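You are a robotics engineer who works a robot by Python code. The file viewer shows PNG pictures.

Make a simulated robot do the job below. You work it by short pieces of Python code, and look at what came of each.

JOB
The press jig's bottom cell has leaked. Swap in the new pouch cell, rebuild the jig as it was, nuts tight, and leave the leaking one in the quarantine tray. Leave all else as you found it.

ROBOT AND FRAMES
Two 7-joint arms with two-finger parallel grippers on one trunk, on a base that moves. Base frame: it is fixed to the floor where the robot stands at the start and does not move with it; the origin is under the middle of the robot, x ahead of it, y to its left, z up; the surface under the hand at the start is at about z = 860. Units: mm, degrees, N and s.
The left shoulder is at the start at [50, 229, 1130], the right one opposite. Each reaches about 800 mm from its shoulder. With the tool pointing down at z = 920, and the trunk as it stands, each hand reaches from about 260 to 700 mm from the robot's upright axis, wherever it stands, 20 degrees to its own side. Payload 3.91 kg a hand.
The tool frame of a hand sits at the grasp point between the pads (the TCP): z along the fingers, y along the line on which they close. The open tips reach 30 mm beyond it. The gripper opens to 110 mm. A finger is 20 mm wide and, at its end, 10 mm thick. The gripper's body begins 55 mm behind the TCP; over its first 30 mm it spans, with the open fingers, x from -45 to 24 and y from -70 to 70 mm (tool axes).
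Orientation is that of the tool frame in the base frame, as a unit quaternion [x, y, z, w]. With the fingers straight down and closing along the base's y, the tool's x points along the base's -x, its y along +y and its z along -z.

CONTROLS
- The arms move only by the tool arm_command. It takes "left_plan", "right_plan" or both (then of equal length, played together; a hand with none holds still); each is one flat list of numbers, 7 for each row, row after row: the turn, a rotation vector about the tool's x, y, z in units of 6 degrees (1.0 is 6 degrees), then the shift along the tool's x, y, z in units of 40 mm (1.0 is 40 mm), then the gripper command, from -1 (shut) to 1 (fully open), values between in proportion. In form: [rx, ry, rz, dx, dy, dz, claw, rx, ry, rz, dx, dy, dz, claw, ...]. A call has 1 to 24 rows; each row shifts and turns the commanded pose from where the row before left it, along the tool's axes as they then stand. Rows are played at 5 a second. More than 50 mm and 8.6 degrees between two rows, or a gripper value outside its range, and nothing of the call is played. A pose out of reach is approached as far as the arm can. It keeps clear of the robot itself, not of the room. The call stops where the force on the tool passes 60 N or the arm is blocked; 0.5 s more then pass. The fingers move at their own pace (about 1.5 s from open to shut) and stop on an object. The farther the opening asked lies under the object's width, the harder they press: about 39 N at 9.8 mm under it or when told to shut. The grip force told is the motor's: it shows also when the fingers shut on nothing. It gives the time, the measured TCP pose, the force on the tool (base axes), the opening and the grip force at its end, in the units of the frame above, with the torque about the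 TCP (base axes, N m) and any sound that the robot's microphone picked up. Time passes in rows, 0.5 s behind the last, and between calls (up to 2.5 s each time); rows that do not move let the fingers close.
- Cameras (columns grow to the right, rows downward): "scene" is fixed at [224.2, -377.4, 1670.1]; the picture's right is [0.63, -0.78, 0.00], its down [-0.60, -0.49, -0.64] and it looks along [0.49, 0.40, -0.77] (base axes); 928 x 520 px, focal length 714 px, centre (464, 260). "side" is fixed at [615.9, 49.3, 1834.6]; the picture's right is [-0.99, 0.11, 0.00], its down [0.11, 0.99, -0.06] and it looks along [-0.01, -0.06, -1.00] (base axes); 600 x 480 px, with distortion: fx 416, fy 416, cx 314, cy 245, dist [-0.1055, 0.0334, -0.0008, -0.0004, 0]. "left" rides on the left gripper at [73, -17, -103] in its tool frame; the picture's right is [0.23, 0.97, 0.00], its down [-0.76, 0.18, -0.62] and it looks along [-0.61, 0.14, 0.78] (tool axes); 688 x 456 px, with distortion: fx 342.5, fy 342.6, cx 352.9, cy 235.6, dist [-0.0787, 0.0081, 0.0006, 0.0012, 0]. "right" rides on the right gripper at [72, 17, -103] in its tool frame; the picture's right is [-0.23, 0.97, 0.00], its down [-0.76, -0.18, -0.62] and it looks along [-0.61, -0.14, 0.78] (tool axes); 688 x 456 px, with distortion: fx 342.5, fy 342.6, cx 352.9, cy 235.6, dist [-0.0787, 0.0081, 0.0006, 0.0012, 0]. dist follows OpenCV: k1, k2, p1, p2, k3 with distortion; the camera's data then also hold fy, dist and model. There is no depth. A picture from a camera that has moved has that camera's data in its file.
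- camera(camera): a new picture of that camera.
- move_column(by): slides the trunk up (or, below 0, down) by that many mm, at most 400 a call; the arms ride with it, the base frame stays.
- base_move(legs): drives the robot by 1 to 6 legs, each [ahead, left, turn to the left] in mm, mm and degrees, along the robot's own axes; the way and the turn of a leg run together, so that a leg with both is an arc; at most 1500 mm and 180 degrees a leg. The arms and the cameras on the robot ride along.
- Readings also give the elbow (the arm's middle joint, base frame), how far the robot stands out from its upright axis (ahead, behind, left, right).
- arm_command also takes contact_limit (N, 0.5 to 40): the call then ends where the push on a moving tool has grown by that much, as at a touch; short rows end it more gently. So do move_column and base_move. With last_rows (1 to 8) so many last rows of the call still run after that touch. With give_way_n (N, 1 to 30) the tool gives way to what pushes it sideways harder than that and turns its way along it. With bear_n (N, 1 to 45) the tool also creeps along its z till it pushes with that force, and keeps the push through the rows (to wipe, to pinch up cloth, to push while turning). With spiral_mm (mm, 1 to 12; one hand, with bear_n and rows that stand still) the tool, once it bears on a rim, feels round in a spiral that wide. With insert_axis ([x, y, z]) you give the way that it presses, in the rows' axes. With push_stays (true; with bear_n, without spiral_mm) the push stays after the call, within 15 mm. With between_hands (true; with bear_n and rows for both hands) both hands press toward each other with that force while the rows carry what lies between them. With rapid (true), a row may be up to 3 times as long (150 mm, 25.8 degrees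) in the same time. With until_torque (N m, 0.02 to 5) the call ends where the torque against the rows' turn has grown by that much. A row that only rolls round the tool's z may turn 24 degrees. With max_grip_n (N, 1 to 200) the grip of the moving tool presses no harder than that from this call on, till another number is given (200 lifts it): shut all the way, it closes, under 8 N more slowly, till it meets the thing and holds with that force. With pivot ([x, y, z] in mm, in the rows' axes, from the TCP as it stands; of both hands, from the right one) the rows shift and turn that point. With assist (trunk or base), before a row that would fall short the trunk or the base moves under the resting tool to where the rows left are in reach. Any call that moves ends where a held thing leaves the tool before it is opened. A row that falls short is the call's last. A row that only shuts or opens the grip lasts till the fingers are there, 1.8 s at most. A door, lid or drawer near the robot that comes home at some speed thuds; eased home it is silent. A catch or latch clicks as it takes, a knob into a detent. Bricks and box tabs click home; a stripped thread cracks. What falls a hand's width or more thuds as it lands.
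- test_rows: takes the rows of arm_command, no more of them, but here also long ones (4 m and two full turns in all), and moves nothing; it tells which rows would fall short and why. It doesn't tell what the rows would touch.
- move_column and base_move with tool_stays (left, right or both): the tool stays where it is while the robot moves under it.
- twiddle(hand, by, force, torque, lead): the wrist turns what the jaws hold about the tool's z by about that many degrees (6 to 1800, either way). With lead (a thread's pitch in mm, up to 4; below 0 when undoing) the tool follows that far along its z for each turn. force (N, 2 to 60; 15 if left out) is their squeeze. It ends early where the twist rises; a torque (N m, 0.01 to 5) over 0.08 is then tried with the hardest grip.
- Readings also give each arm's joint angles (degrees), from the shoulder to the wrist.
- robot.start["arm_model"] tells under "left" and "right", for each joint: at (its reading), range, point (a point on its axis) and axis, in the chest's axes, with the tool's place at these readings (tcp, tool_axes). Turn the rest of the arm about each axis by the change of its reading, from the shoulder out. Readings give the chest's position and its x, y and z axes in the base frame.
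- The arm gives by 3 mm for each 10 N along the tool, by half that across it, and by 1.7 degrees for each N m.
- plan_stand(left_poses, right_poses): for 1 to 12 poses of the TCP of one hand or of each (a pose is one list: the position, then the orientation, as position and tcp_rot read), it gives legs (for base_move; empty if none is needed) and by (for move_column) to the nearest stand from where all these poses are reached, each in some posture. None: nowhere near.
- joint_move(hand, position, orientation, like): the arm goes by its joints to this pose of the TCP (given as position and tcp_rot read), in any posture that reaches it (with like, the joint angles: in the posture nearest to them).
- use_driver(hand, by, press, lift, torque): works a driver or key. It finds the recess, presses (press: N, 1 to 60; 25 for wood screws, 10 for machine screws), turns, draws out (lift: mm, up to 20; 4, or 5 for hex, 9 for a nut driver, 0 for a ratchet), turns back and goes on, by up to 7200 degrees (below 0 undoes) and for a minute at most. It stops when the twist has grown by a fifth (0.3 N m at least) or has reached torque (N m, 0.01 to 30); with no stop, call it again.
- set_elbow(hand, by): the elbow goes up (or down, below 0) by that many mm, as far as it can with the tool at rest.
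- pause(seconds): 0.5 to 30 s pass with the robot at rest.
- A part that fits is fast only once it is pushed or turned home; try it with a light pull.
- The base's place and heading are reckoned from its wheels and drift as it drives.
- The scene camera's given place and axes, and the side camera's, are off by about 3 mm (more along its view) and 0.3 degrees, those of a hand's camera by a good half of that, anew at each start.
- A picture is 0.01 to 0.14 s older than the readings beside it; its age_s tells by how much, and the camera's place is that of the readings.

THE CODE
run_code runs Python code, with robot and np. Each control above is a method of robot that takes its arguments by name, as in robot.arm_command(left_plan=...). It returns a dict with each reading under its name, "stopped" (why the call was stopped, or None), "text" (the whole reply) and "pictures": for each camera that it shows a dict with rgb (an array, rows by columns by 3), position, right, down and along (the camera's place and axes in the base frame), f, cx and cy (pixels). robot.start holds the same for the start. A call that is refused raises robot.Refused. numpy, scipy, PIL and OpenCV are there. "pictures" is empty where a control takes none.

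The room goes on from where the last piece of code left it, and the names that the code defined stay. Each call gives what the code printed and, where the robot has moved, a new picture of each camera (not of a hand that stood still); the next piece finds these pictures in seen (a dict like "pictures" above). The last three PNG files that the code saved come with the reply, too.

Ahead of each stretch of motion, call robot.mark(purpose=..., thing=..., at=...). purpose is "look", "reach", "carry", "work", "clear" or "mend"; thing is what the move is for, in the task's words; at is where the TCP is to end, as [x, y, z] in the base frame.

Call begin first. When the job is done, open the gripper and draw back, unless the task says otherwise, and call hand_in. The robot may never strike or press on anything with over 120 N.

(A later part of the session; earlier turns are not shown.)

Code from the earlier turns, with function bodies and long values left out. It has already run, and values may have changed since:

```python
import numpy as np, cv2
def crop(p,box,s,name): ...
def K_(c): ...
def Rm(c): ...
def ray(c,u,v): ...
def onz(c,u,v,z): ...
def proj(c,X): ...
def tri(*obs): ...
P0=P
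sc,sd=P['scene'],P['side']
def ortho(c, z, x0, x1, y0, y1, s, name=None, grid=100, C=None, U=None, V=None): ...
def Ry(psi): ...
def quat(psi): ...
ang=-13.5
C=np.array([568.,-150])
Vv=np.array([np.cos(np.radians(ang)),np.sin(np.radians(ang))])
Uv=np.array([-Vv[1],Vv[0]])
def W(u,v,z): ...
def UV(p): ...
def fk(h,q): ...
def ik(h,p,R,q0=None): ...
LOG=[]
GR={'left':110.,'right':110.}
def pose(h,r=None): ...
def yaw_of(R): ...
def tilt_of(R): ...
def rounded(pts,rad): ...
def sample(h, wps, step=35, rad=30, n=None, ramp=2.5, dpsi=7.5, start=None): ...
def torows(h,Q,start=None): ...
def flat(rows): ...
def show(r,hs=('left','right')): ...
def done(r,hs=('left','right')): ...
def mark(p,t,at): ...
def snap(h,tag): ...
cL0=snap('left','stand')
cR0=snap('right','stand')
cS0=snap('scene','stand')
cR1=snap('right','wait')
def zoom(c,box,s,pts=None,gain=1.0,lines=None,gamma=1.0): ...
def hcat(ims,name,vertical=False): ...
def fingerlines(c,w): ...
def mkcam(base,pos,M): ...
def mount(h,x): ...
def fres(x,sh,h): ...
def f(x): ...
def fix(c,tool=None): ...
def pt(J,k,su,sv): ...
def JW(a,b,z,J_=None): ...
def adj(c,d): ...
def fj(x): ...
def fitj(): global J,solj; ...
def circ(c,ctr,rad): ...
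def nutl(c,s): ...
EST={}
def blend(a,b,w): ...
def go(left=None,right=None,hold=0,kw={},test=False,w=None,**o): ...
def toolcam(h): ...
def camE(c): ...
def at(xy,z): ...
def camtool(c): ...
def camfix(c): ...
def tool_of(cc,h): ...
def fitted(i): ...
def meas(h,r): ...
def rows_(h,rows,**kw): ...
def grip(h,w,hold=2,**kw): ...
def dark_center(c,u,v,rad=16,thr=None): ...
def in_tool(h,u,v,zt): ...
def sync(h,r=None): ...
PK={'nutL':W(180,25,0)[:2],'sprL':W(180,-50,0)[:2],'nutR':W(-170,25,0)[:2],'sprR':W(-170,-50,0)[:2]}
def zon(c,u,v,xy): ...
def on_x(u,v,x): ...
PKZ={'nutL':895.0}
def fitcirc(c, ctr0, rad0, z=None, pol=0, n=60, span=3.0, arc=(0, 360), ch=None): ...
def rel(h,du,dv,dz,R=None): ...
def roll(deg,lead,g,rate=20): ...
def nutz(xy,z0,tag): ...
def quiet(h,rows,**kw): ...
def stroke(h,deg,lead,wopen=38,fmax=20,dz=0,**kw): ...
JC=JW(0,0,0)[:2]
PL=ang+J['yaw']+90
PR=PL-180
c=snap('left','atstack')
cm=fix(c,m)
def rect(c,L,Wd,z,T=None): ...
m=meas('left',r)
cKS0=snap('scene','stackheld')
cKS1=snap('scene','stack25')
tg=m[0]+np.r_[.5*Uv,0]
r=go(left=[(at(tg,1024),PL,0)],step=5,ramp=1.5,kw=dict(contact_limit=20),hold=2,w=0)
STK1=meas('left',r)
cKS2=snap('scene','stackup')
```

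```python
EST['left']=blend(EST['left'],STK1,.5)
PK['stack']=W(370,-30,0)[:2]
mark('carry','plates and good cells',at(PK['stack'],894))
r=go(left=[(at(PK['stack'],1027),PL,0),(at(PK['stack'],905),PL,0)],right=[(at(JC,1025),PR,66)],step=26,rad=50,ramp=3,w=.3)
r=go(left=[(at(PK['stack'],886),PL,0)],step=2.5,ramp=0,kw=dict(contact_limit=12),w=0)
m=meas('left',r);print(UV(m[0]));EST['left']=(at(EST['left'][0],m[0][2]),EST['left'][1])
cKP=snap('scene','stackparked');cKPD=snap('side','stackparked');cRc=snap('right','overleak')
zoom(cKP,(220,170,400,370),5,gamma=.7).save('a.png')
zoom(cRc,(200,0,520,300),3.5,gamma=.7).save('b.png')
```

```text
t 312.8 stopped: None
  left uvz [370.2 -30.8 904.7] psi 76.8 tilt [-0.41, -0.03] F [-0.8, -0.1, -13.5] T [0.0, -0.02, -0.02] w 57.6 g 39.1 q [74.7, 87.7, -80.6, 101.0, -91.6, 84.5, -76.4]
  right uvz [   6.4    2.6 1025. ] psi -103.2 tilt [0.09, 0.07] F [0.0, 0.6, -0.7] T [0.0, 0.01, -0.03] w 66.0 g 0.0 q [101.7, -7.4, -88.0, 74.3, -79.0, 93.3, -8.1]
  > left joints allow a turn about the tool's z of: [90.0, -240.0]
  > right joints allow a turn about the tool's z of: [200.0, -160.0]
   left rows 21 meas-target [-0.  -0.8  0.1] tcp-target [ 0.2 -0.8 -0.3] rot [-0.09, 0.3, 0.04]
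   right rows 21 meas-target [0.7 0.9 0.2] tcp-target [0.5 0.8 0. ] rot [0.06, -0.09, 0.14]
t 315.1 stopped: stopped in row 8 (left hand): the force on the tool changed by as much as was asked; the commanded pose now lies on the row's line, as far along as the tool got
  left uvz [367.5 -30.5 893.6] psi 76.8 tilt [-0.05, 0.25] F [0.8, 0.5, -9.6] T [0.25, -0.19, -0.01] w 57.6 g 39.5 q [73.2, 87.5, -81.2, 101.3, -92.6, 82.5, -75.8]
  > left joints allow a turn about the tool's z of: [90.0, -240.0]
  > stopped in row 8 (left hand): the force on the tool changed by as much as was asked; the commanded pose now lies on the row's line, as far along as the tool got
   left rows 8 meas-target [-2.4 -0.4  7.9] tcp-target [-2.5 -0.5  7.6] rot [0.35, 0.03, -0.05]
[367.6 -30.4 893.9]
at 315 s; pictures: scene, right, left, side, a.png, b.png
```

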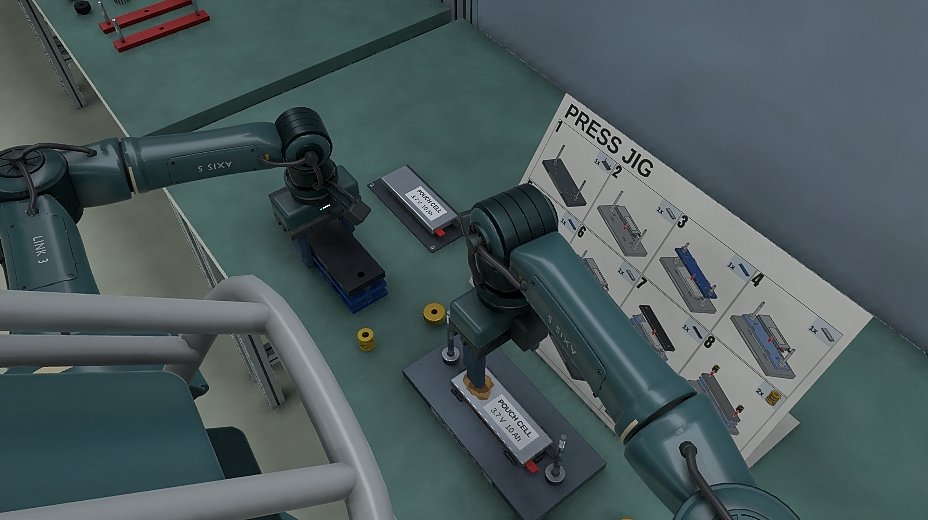

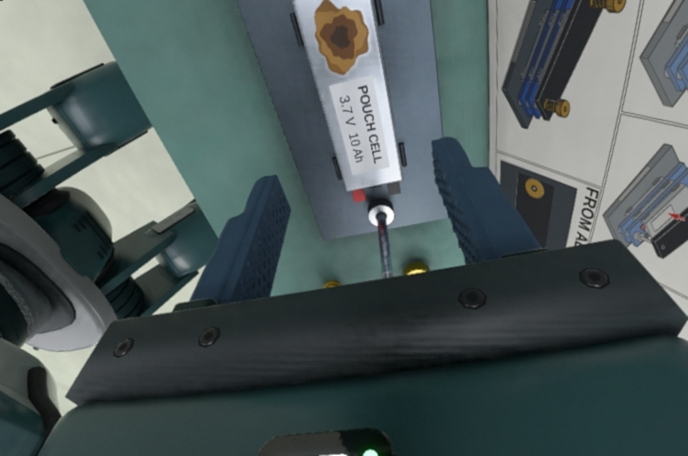

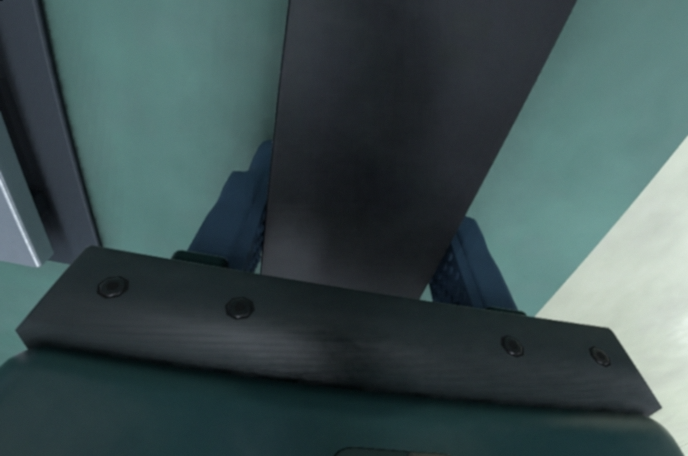

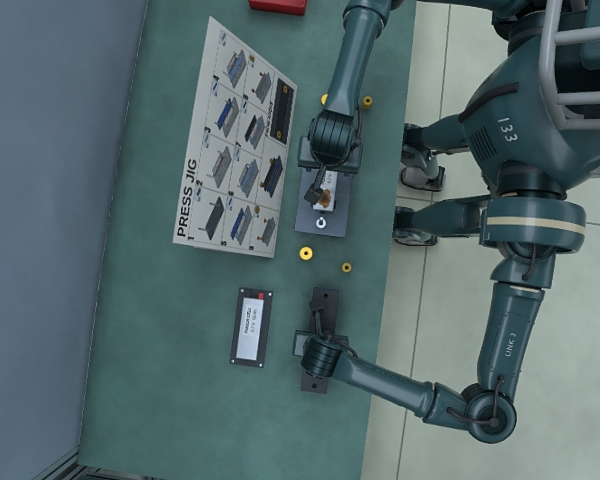

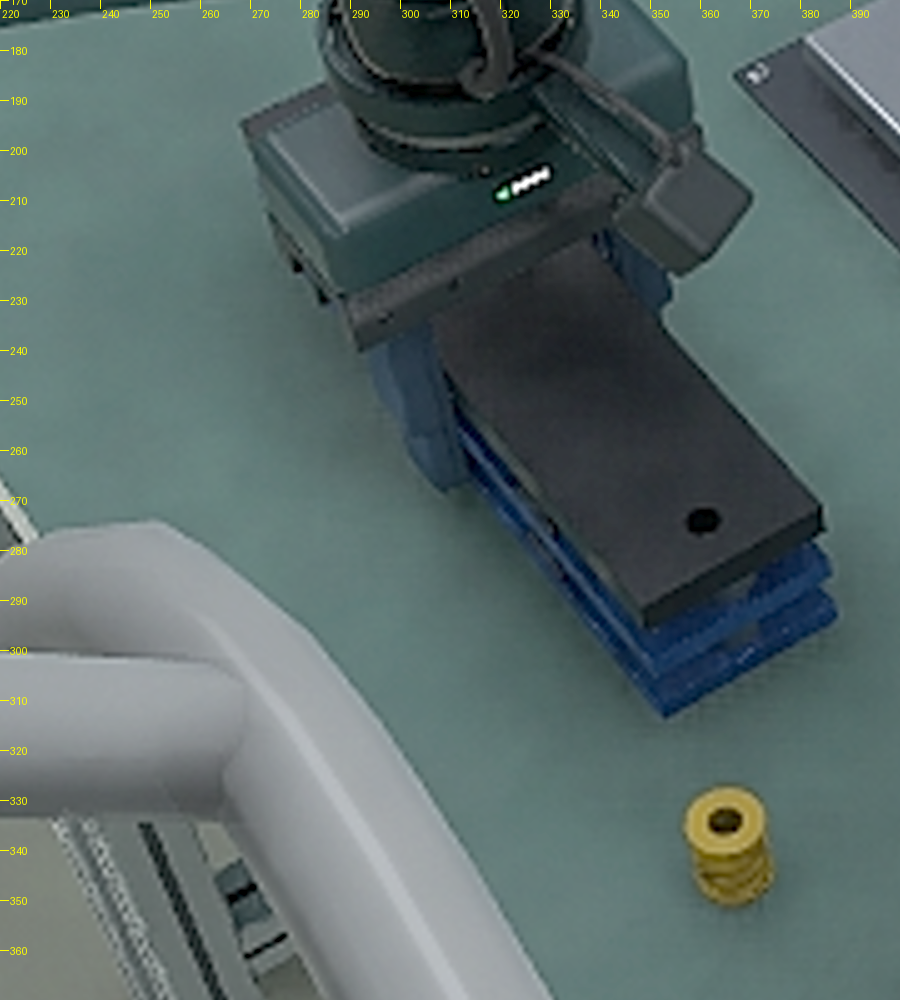

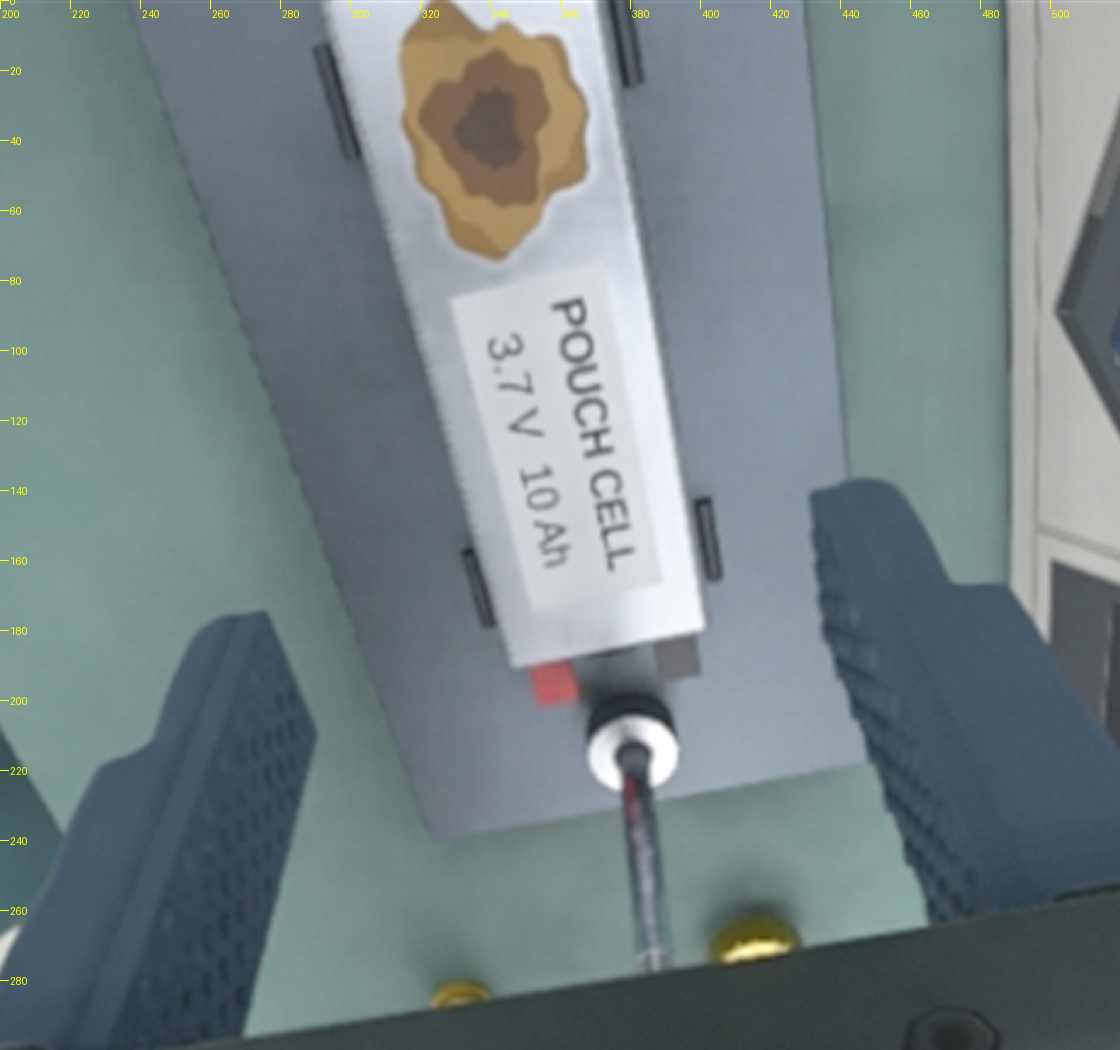

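```python
r=rows_('left',[[0,0,0,0,0,1.25/40,-1]]*2+[[0]*6+[-1]]*2);print(r.get('left_mean force'))
m=meas('left',r);STKP=m;print(UV(m[0]),tilt_of(m[1]))
mR=meas('right',r);cmR=fix(cRc,mR);print(UV(mR[0]))
Uj=JW(1,0,0)[:2]-JC;Vj=JW(0,1,0)[:2]-JC
def jortho(c,z,s=6,box=(-70,70,-135,135),name=None,grid=10): return ortho(c,z,*box,s,name,grid=grid,C=JC,U=Uj,V=Vj)
scA=fitted(3);sdA=fitted(6)
def withrgb(c,pic): c=dict(c);c['rgb']=pic['rgb'];return c
hcat([jortho(cmR,887,5.5),jortho(withrgb(scA,cKP),887,5.5)],'a.png',True)
hcat([jortho(cmR,875,5.5),jortho(withrgb(scA,cKP),875,5.5)],'b.png',True)
```

```text
t 316.0 stopped: None
  left uvz [367.5 -30.6 893.6] psi 76.8 tilt [0.11, 0.23] F [1.9, 1.0, -7.8] T [0.24, 0.07, -0.05] w 57.6 g 39.0 q [73.2, 87.5, -81.2, 101.3, -92.6, 82.4, -75.8]
  > left joints allow a turn about the tool's z of: [90.0, -240.0]
[0.77, 0.2, -8.72]
[367.6 -30.5 893.9] [0.  0.3]
[   6.4    2.5 1025.4]
at 316 s; pictures: scene, side, a.png, b.png
```

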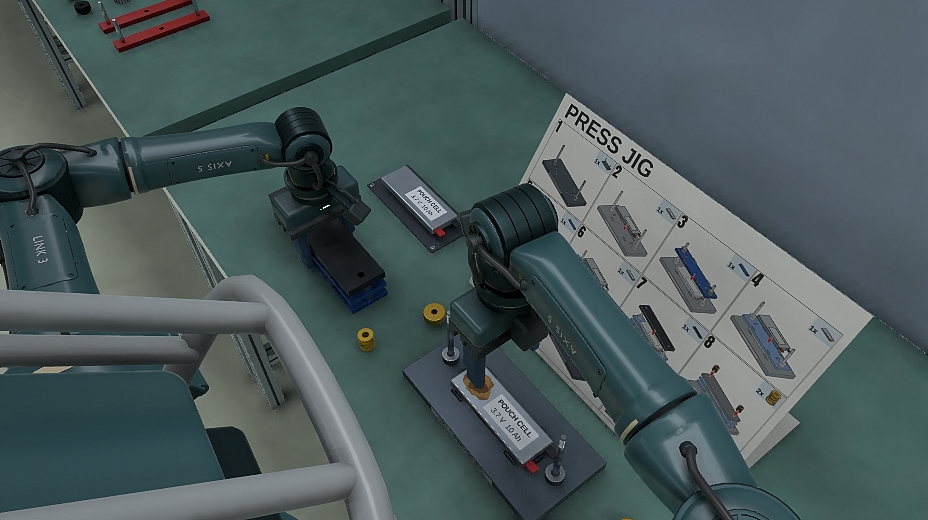

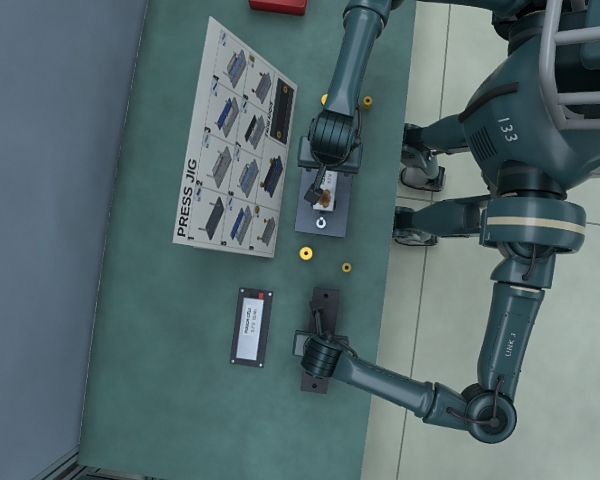

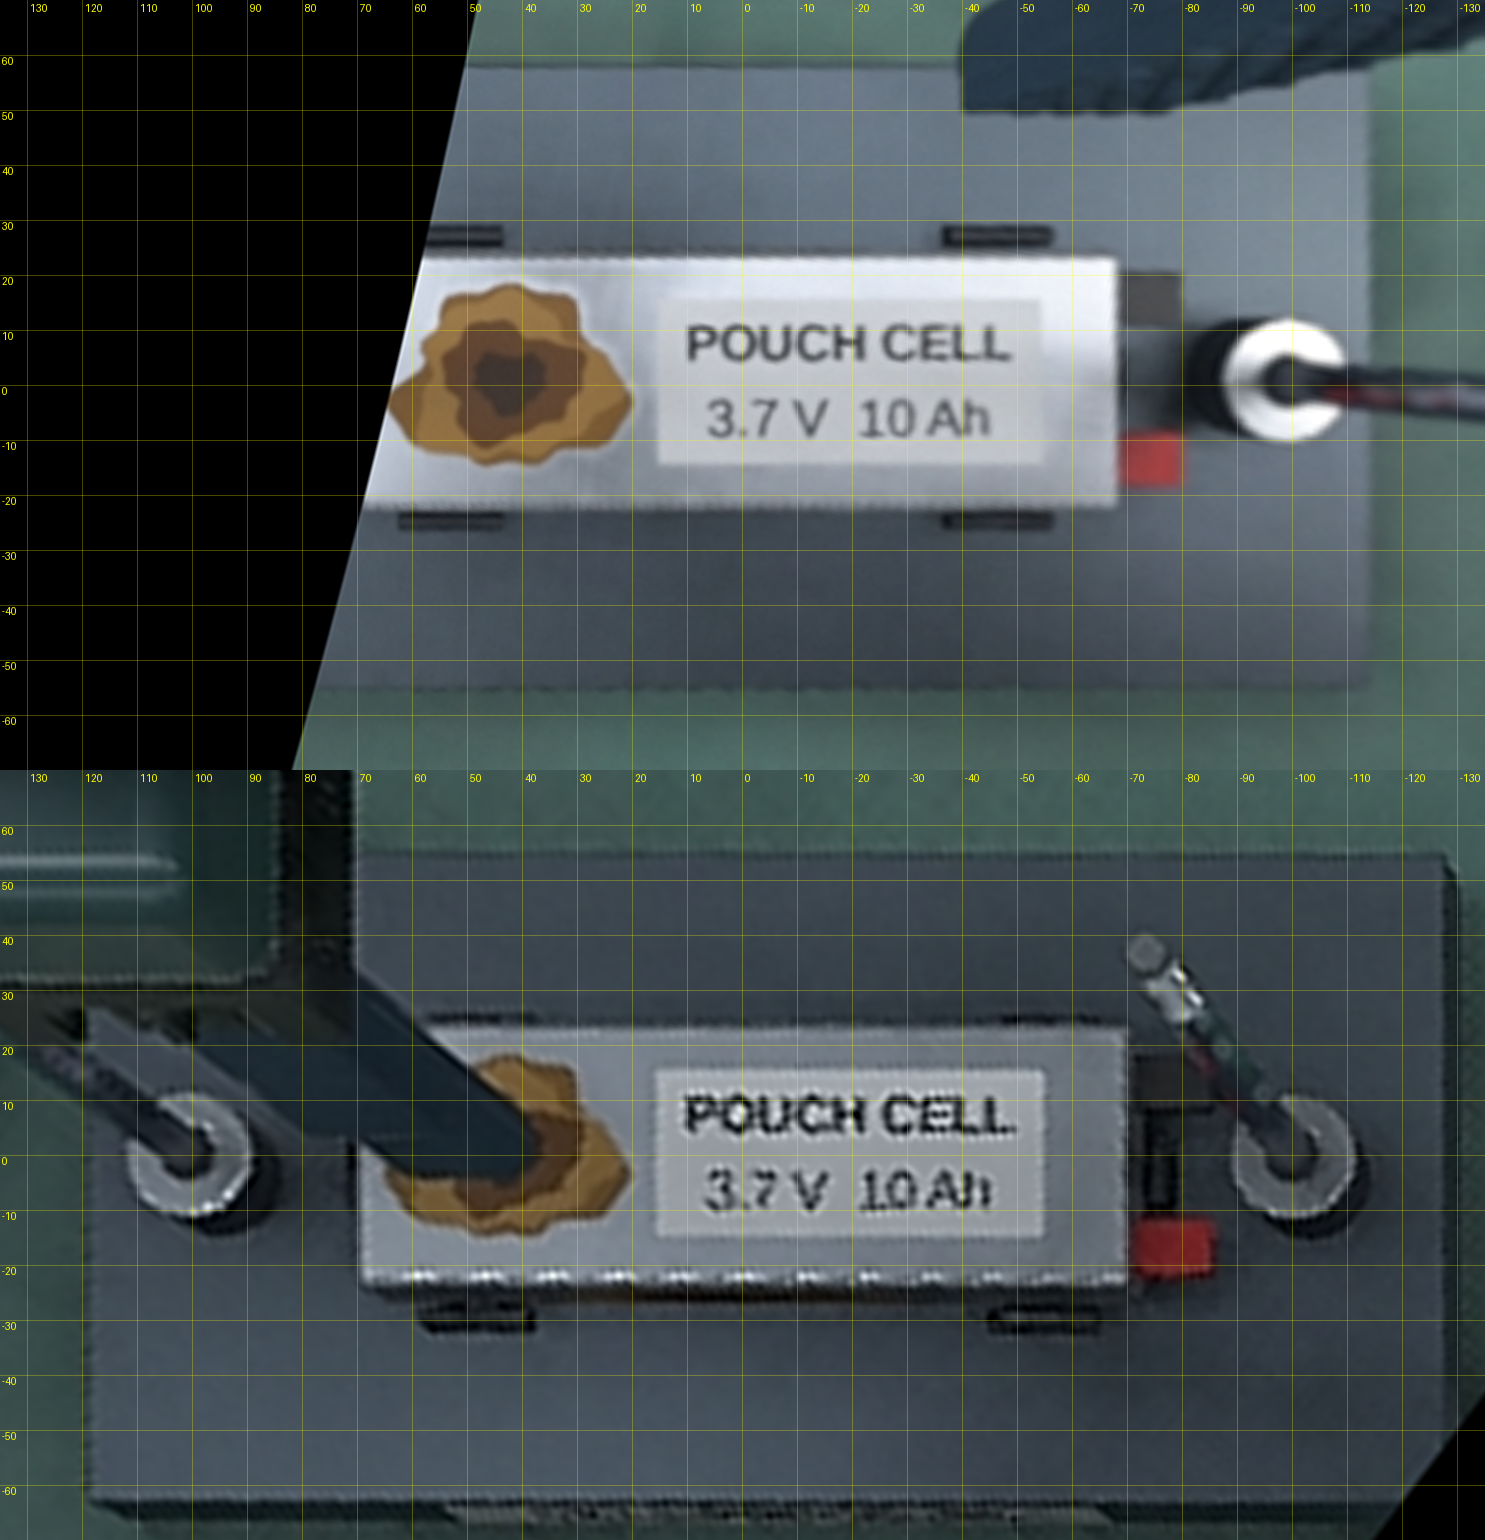

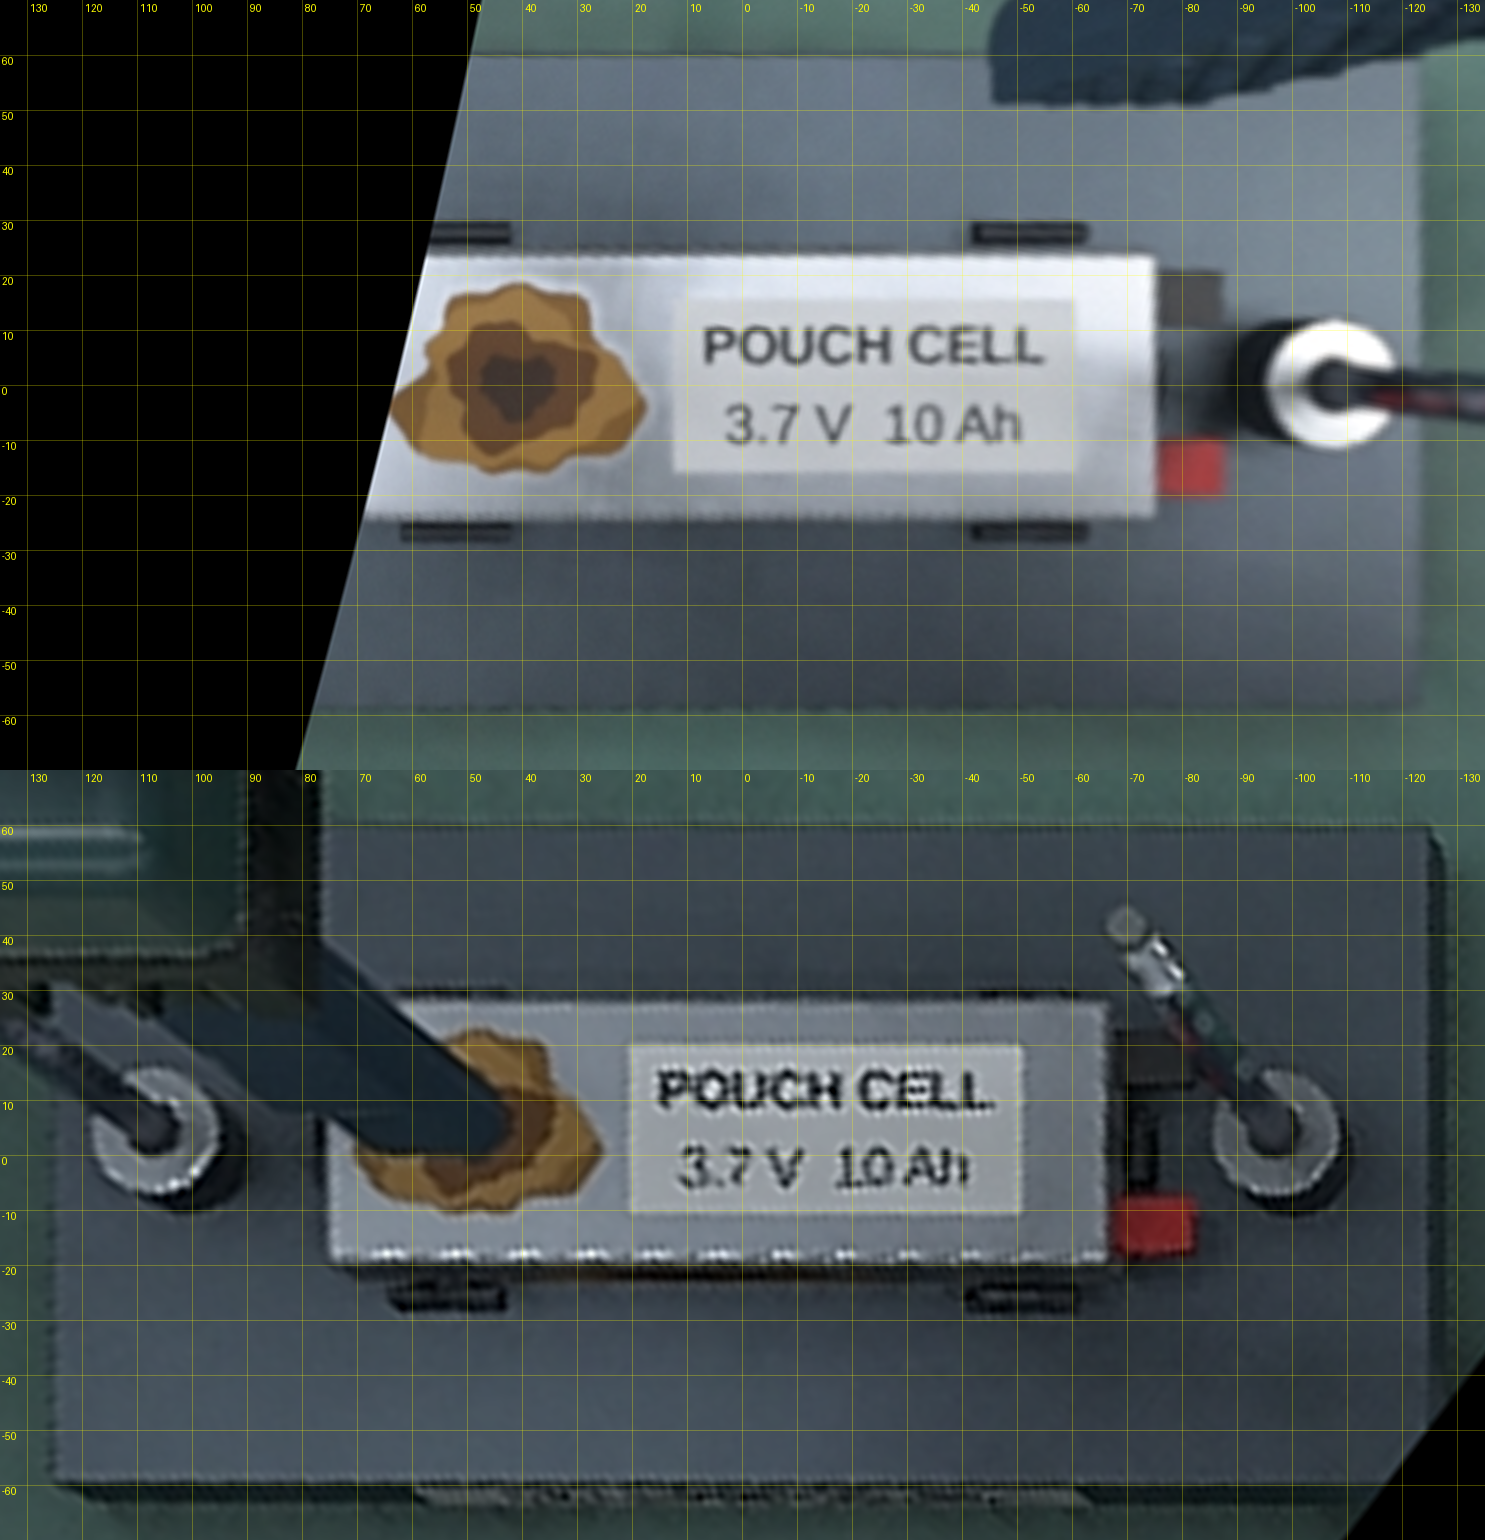

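```python
cLa=camfix(cL0);cLb=fitted(7);cLc=fitted(0)
ims=[]
for c in (cLa,cLb,cLc,withrgb(scA,cS0)):
    ims.append(ortho(c,887,80,180,260,470,4,None,grid=10,C=C,U=Uv,V=Vv))
hcat([hcat(ims[:2],None),hcat(ims[2:],None)],'a.png',True)
```

```text
at 316 s; pictures: a.png
```

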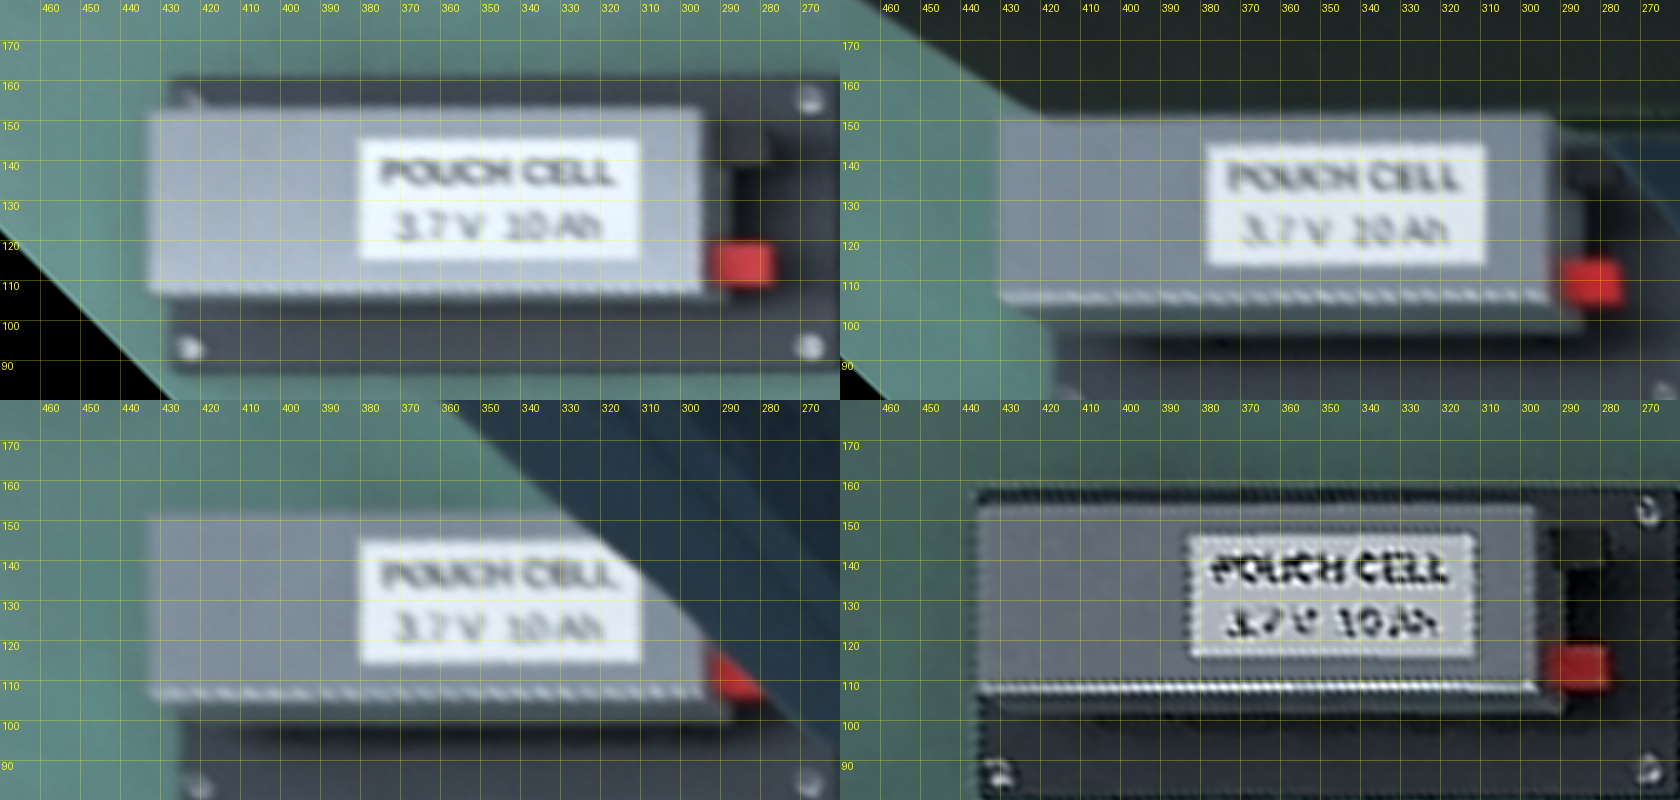

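```python
mark('clear','plates and good cells',at(STKP[0],975))
r=grip('left',72,hold=0)
cK3=snap('left','stackreleased');cKP2=snap('scene','stackreleased');cKPD2=snap('side','stackreleased')
m=meas('left',r);STKrel=m;print(UV(m[0]))
EST['left']=(at(.5*(m[0]+EST['left'][0]),m[0][2]),blend(EST['left'],m,.3)[1])
NC=W(365.7,131,0)[:2]
mark('reach','leaking cell and new cell',at(JC,908))
r=go(left=[(at(EST['left'][0],975),PL,72),(at(NC,975),PL,66),(at(NC,908),PL,64)],right=[(at(JC,909),PR,62)],step=26,rad=25,w=.3)
cLn=snap('left','atnew');cRn=snap('right','atleak');mL=meas('left',r);mR=meas('right',r)
a=ortho(fix(cLn,mL),885.5,90,170,280,450,7,None,grid=10,C=C,U=Uv,V=Vv);b=jortho(fix(cRn,mR),887,7,box=(-40,40,-85,85))
hcat([a,b],'a.png',True);print(UV(mL[0]),UV(mR[0]))
```

```text
t 317.7 stopped: None
  left uvz [367.3 -31.4 892.8] psi 76.8 tilt [-0.05, 0.25] F [0.2, 0.8, -0.2] T [0.01, 0.0, -0.01] w 71.8 g 0.1 q [73.0, 87.3, -81.1, 101.1, -92.6, 82.4, -75.9]
  > left joints allow a turn about the tool's z of: [90.0, -240.0]
[367.7 -31.3 893.2]
t 322.4 stopped: None
  left uvz [365.4 131.  903.6] psi 76.8 tilt [-0.34, -0.12] F [0.5, 0.6, -0.1] T [0.02, 0.0, 0.0] w 64.1 g 0.1 q [76.8, 55.4, -74.5, 57.7, -98.6, 90.1, -88.4]
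  right uvz [  6.3   3.6 911.2] psi -103.2 tilt [0.0, 0.0] F [0.2, 0.4, 0.2] T [-0.06, -0.02, -0.01] w 65.0 g 0.0 q [90.6, -7.9, -97.5, 75.5, -87.5, 82.7, -7.0]
  > left joints allow a turn about the tool's z of: [80.0, -260.0]
  > right joints allow a turn about the tool's z of: [180.0, -160.0]
   left rows 14 meas-target [ 0.5 -0.  -3.9] tcp-target [-0.3  0.  -4.4] rot [-0.12, 0.34, -0.01]
   right rows 14 meas-target [0.3 1.6 2. ] tcp-target [0.4 1.9 2.2] rot [-0.01, 0.11, 0.09]
[366.2 131.  904.1] [  6.2   3.3 911. ]
at 322 s; pictures: scene, right, left, side, a.png
```

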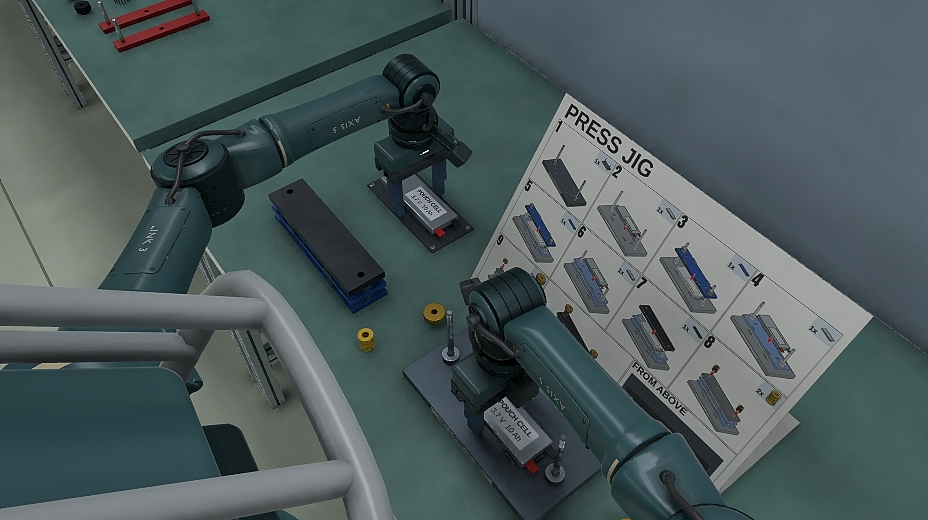

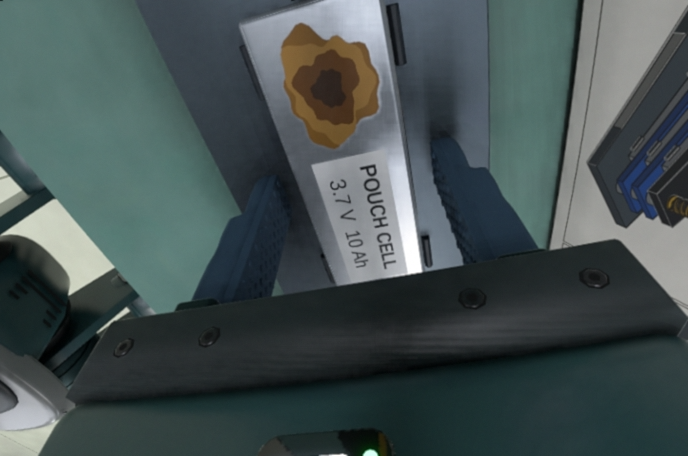

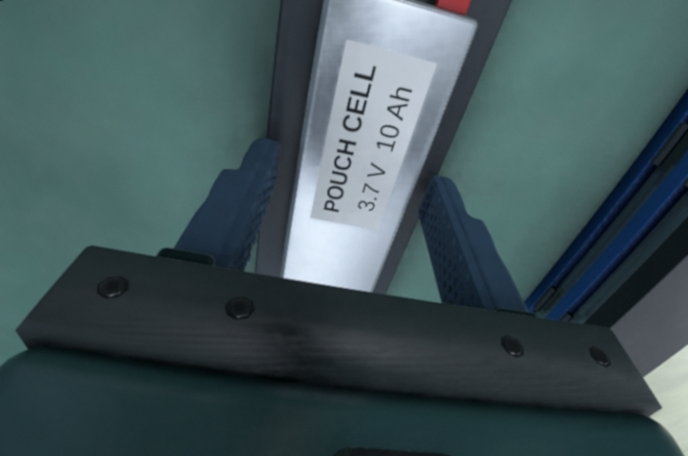

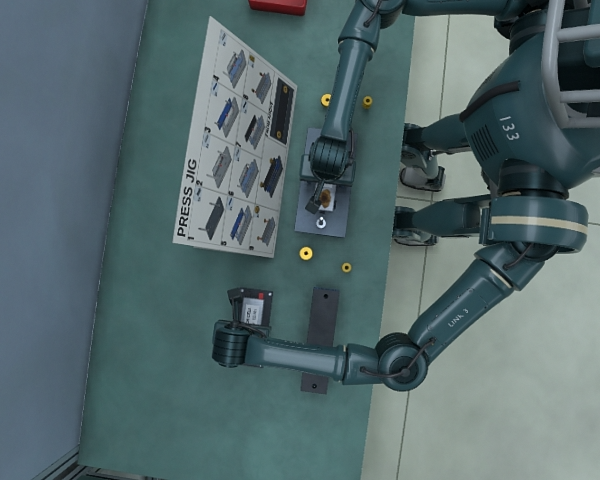

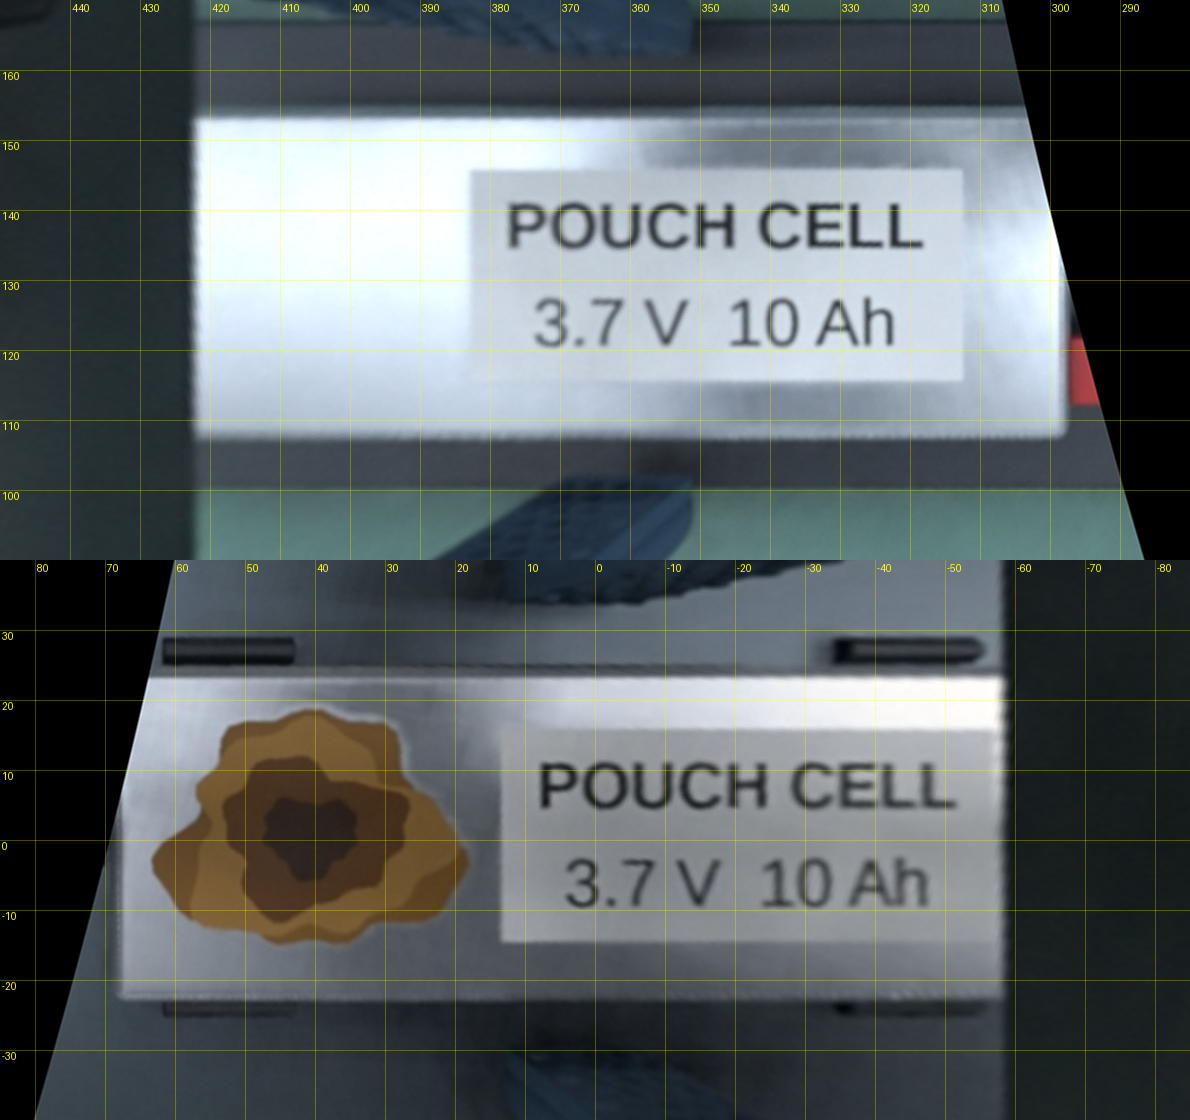

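```python
def two(Lr,Rr,**kw):
    r=robot.arm_command(left_plan=flat(Lr),right_plan=flat(Rr),**kw);return done(r)
Lr=[[0,0,0]+rel('left',0,0,1.4)+[54/55-1]]*2+[[0]*6+[-1]]*3
Rr=[[0,0,0]+rel('right',0,-.3,-1.2)+[54/55-1]]*2+[[0]*6+[-1]]*3
r=two(Lr,Rr,max_grip_n=12);GR['left']=GR['right']=0
print(r.get('left_mean force'),r.get('right_mean force'))
cLn2=snap('left','newheld');cRn2=snap('right','leakheld');mL=meas('left',r);mR=meas('right',r);print(UV(mL[0]),UV(mR[0]))
EST['left']=(mL[0],EST['left'][1]);EST['right']=(mR[0],EST['right'][1])
# tray from the pictures so far
cT=[c for c in LOG if c['hand']=='right']
cmT=camfix(snap('right','x')) 
hcat([zoom(cR1,(20,225,230,360),4,gamma=.7),zoom(cR0,(110,210,350,320),4,gamma=.7)],'a.png')
hcat([zoom(P0['right'],(0,275,150,380),5,gamma=.7),zoom(sd,(240,0,320,25),8,gamma=.7)],'b.png')
```

```text
t 324.4 stopped: None
  left uvz [365.2 130.7 906.9] psi 76.8 tilt [-0.34, -0.12] F [0.4, 0.2, 0.0] T [0.02, -0.04, 0.02] w 47.8 g 10.8 q [77.1, 55.4, -74.4, 57.7, -98.6, 90.6, -88.5]
  right uvz [  6.4   3.2 908.4] psi -103.2 tilt [0.0, 0.0] F [-0.1, 0.6, 0.7] T [0.0, 0.0, 0.0] w 47.6 g 11.7 q [90.4, -7.9, -97.7, 75.5, -87.7, 82.6, -7.0]
  > left joints allow a turn about the tool's z of: [80.0, -260.0]
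  > right joints allow a turn about the tool's z of: [180.0, -160.0]
[0.61, 0.39, 0.08] [0.45, -0.48, 0.14]
[366.4 130.8 907.1] [  6.5   3.2 908.5]
at 324 s; pictures: scene, right, left, side, a.png, b.png
```

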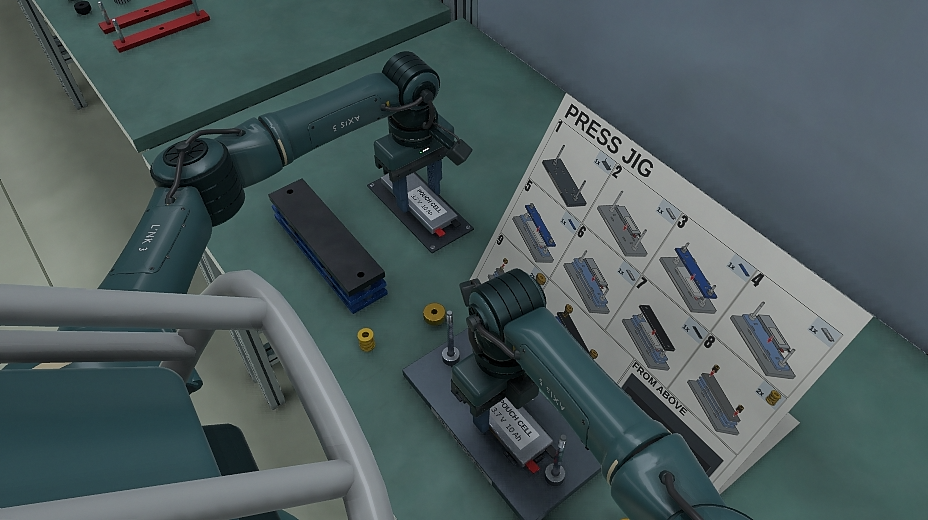

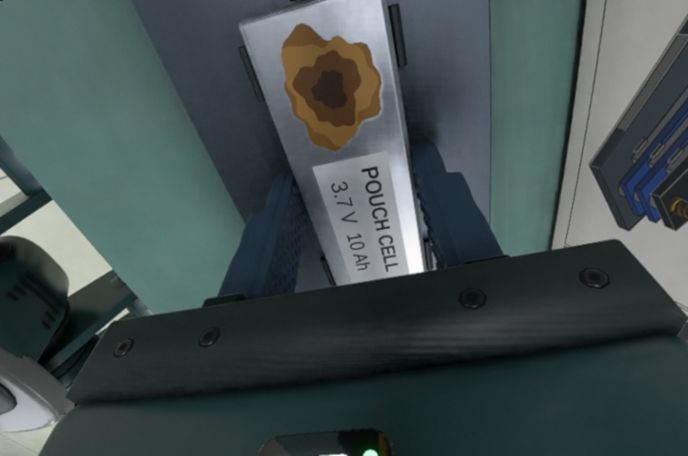

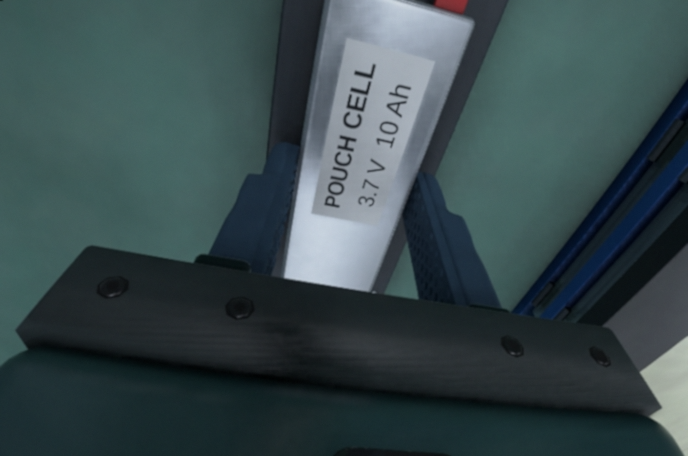

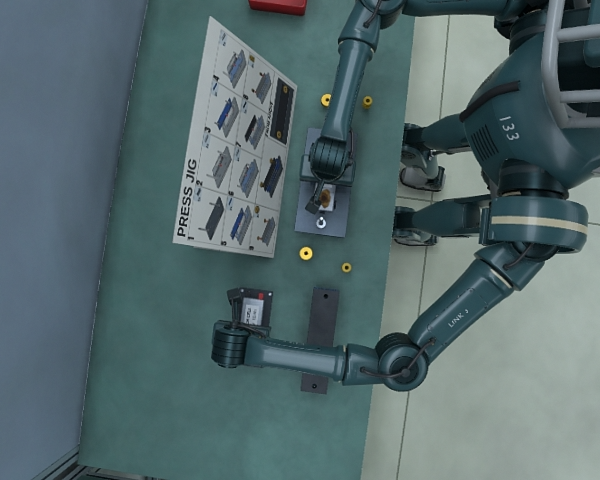

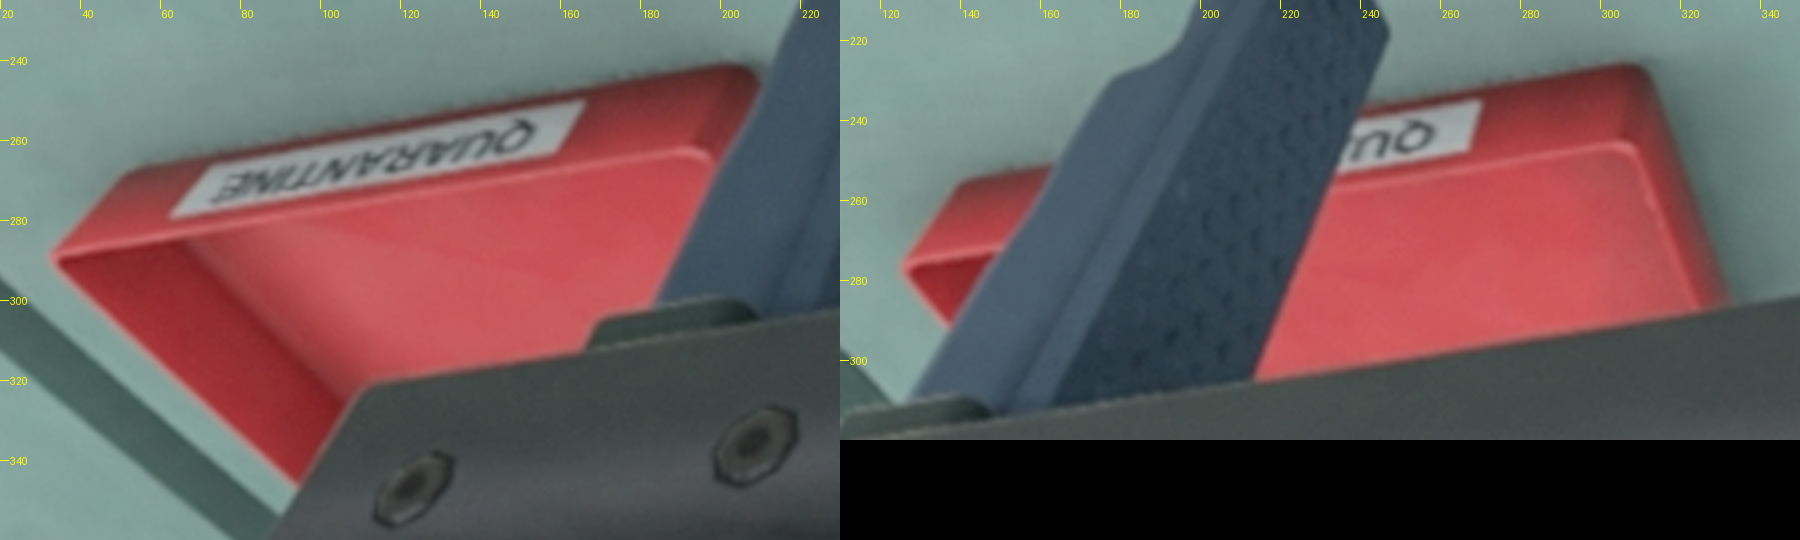

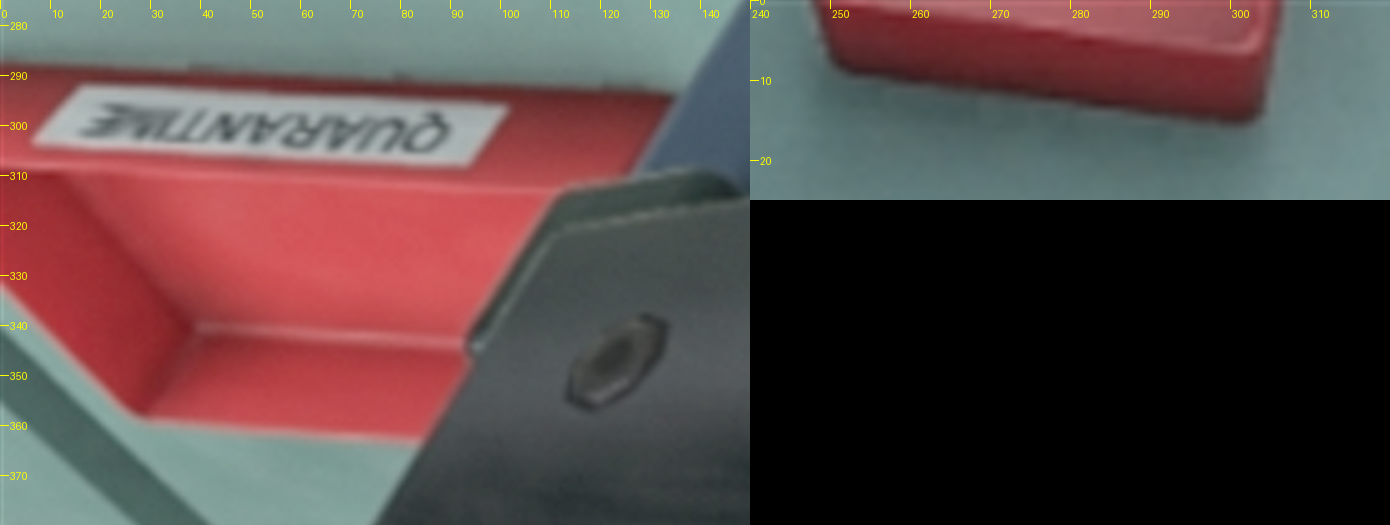

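```python
r1,r0,rs=fitted(1),fitted(2),fitted(5)
print('bottom near left',UV(onz(r0,311,226,860)),UV(onz(r1,207,241,860)),UV(onz(sdA,304,15.5,860)),'far left',UV(onz(sdA,250,8.5,860)))
print('bottom near right',UV(onz(r0,139,255,860)),UV(onz(r1,52,268,860)))
print('rim near right',UV(tri((r0,125,276.5),(r1,32,289))[0]),'rim near left',UV(tri((r0,309,245),(r1,198,262),(sdA,304,6.5))[0]))
for z in(890,895,900): print(z,UV(onz(r0,125,276.5,z)),UV(onz(r0,309,245,z)),'far right rim',UV(onz(rs,27,359,z)))
print('floor far right',UV(onz(rs,39,340,863)))
```

```text
bottom near left [-408.2  113.4  860. ] [-408.2  112.3  860. ] [-409.9  109.5  860. ] far left [-412.5  247.1  860. ]
bottom near right [-644.4  106.2  860. ] [-642.2  106.2  860. ]
rim near right [-645.5  107.5  897. ] rim near left [-404.5  108.7  901.4]
890 [-654.5  113.9  890. ] [-408.8  117.5  890. ] far right rim [-665.5  259.2  890. ]
895 [-648.5  110.   895. ] [-407.   113.6  895. ] far right rim [-655.8  250.5  895. ]
900 [-642.5  106.2  900. ] [-405.3  109.7  900. ] far right rim [-646.1  241.7  900. ]
floor far right [-648.2  239.5  863. ]
at 324 s; pictures: none, as the robot has not moved
```

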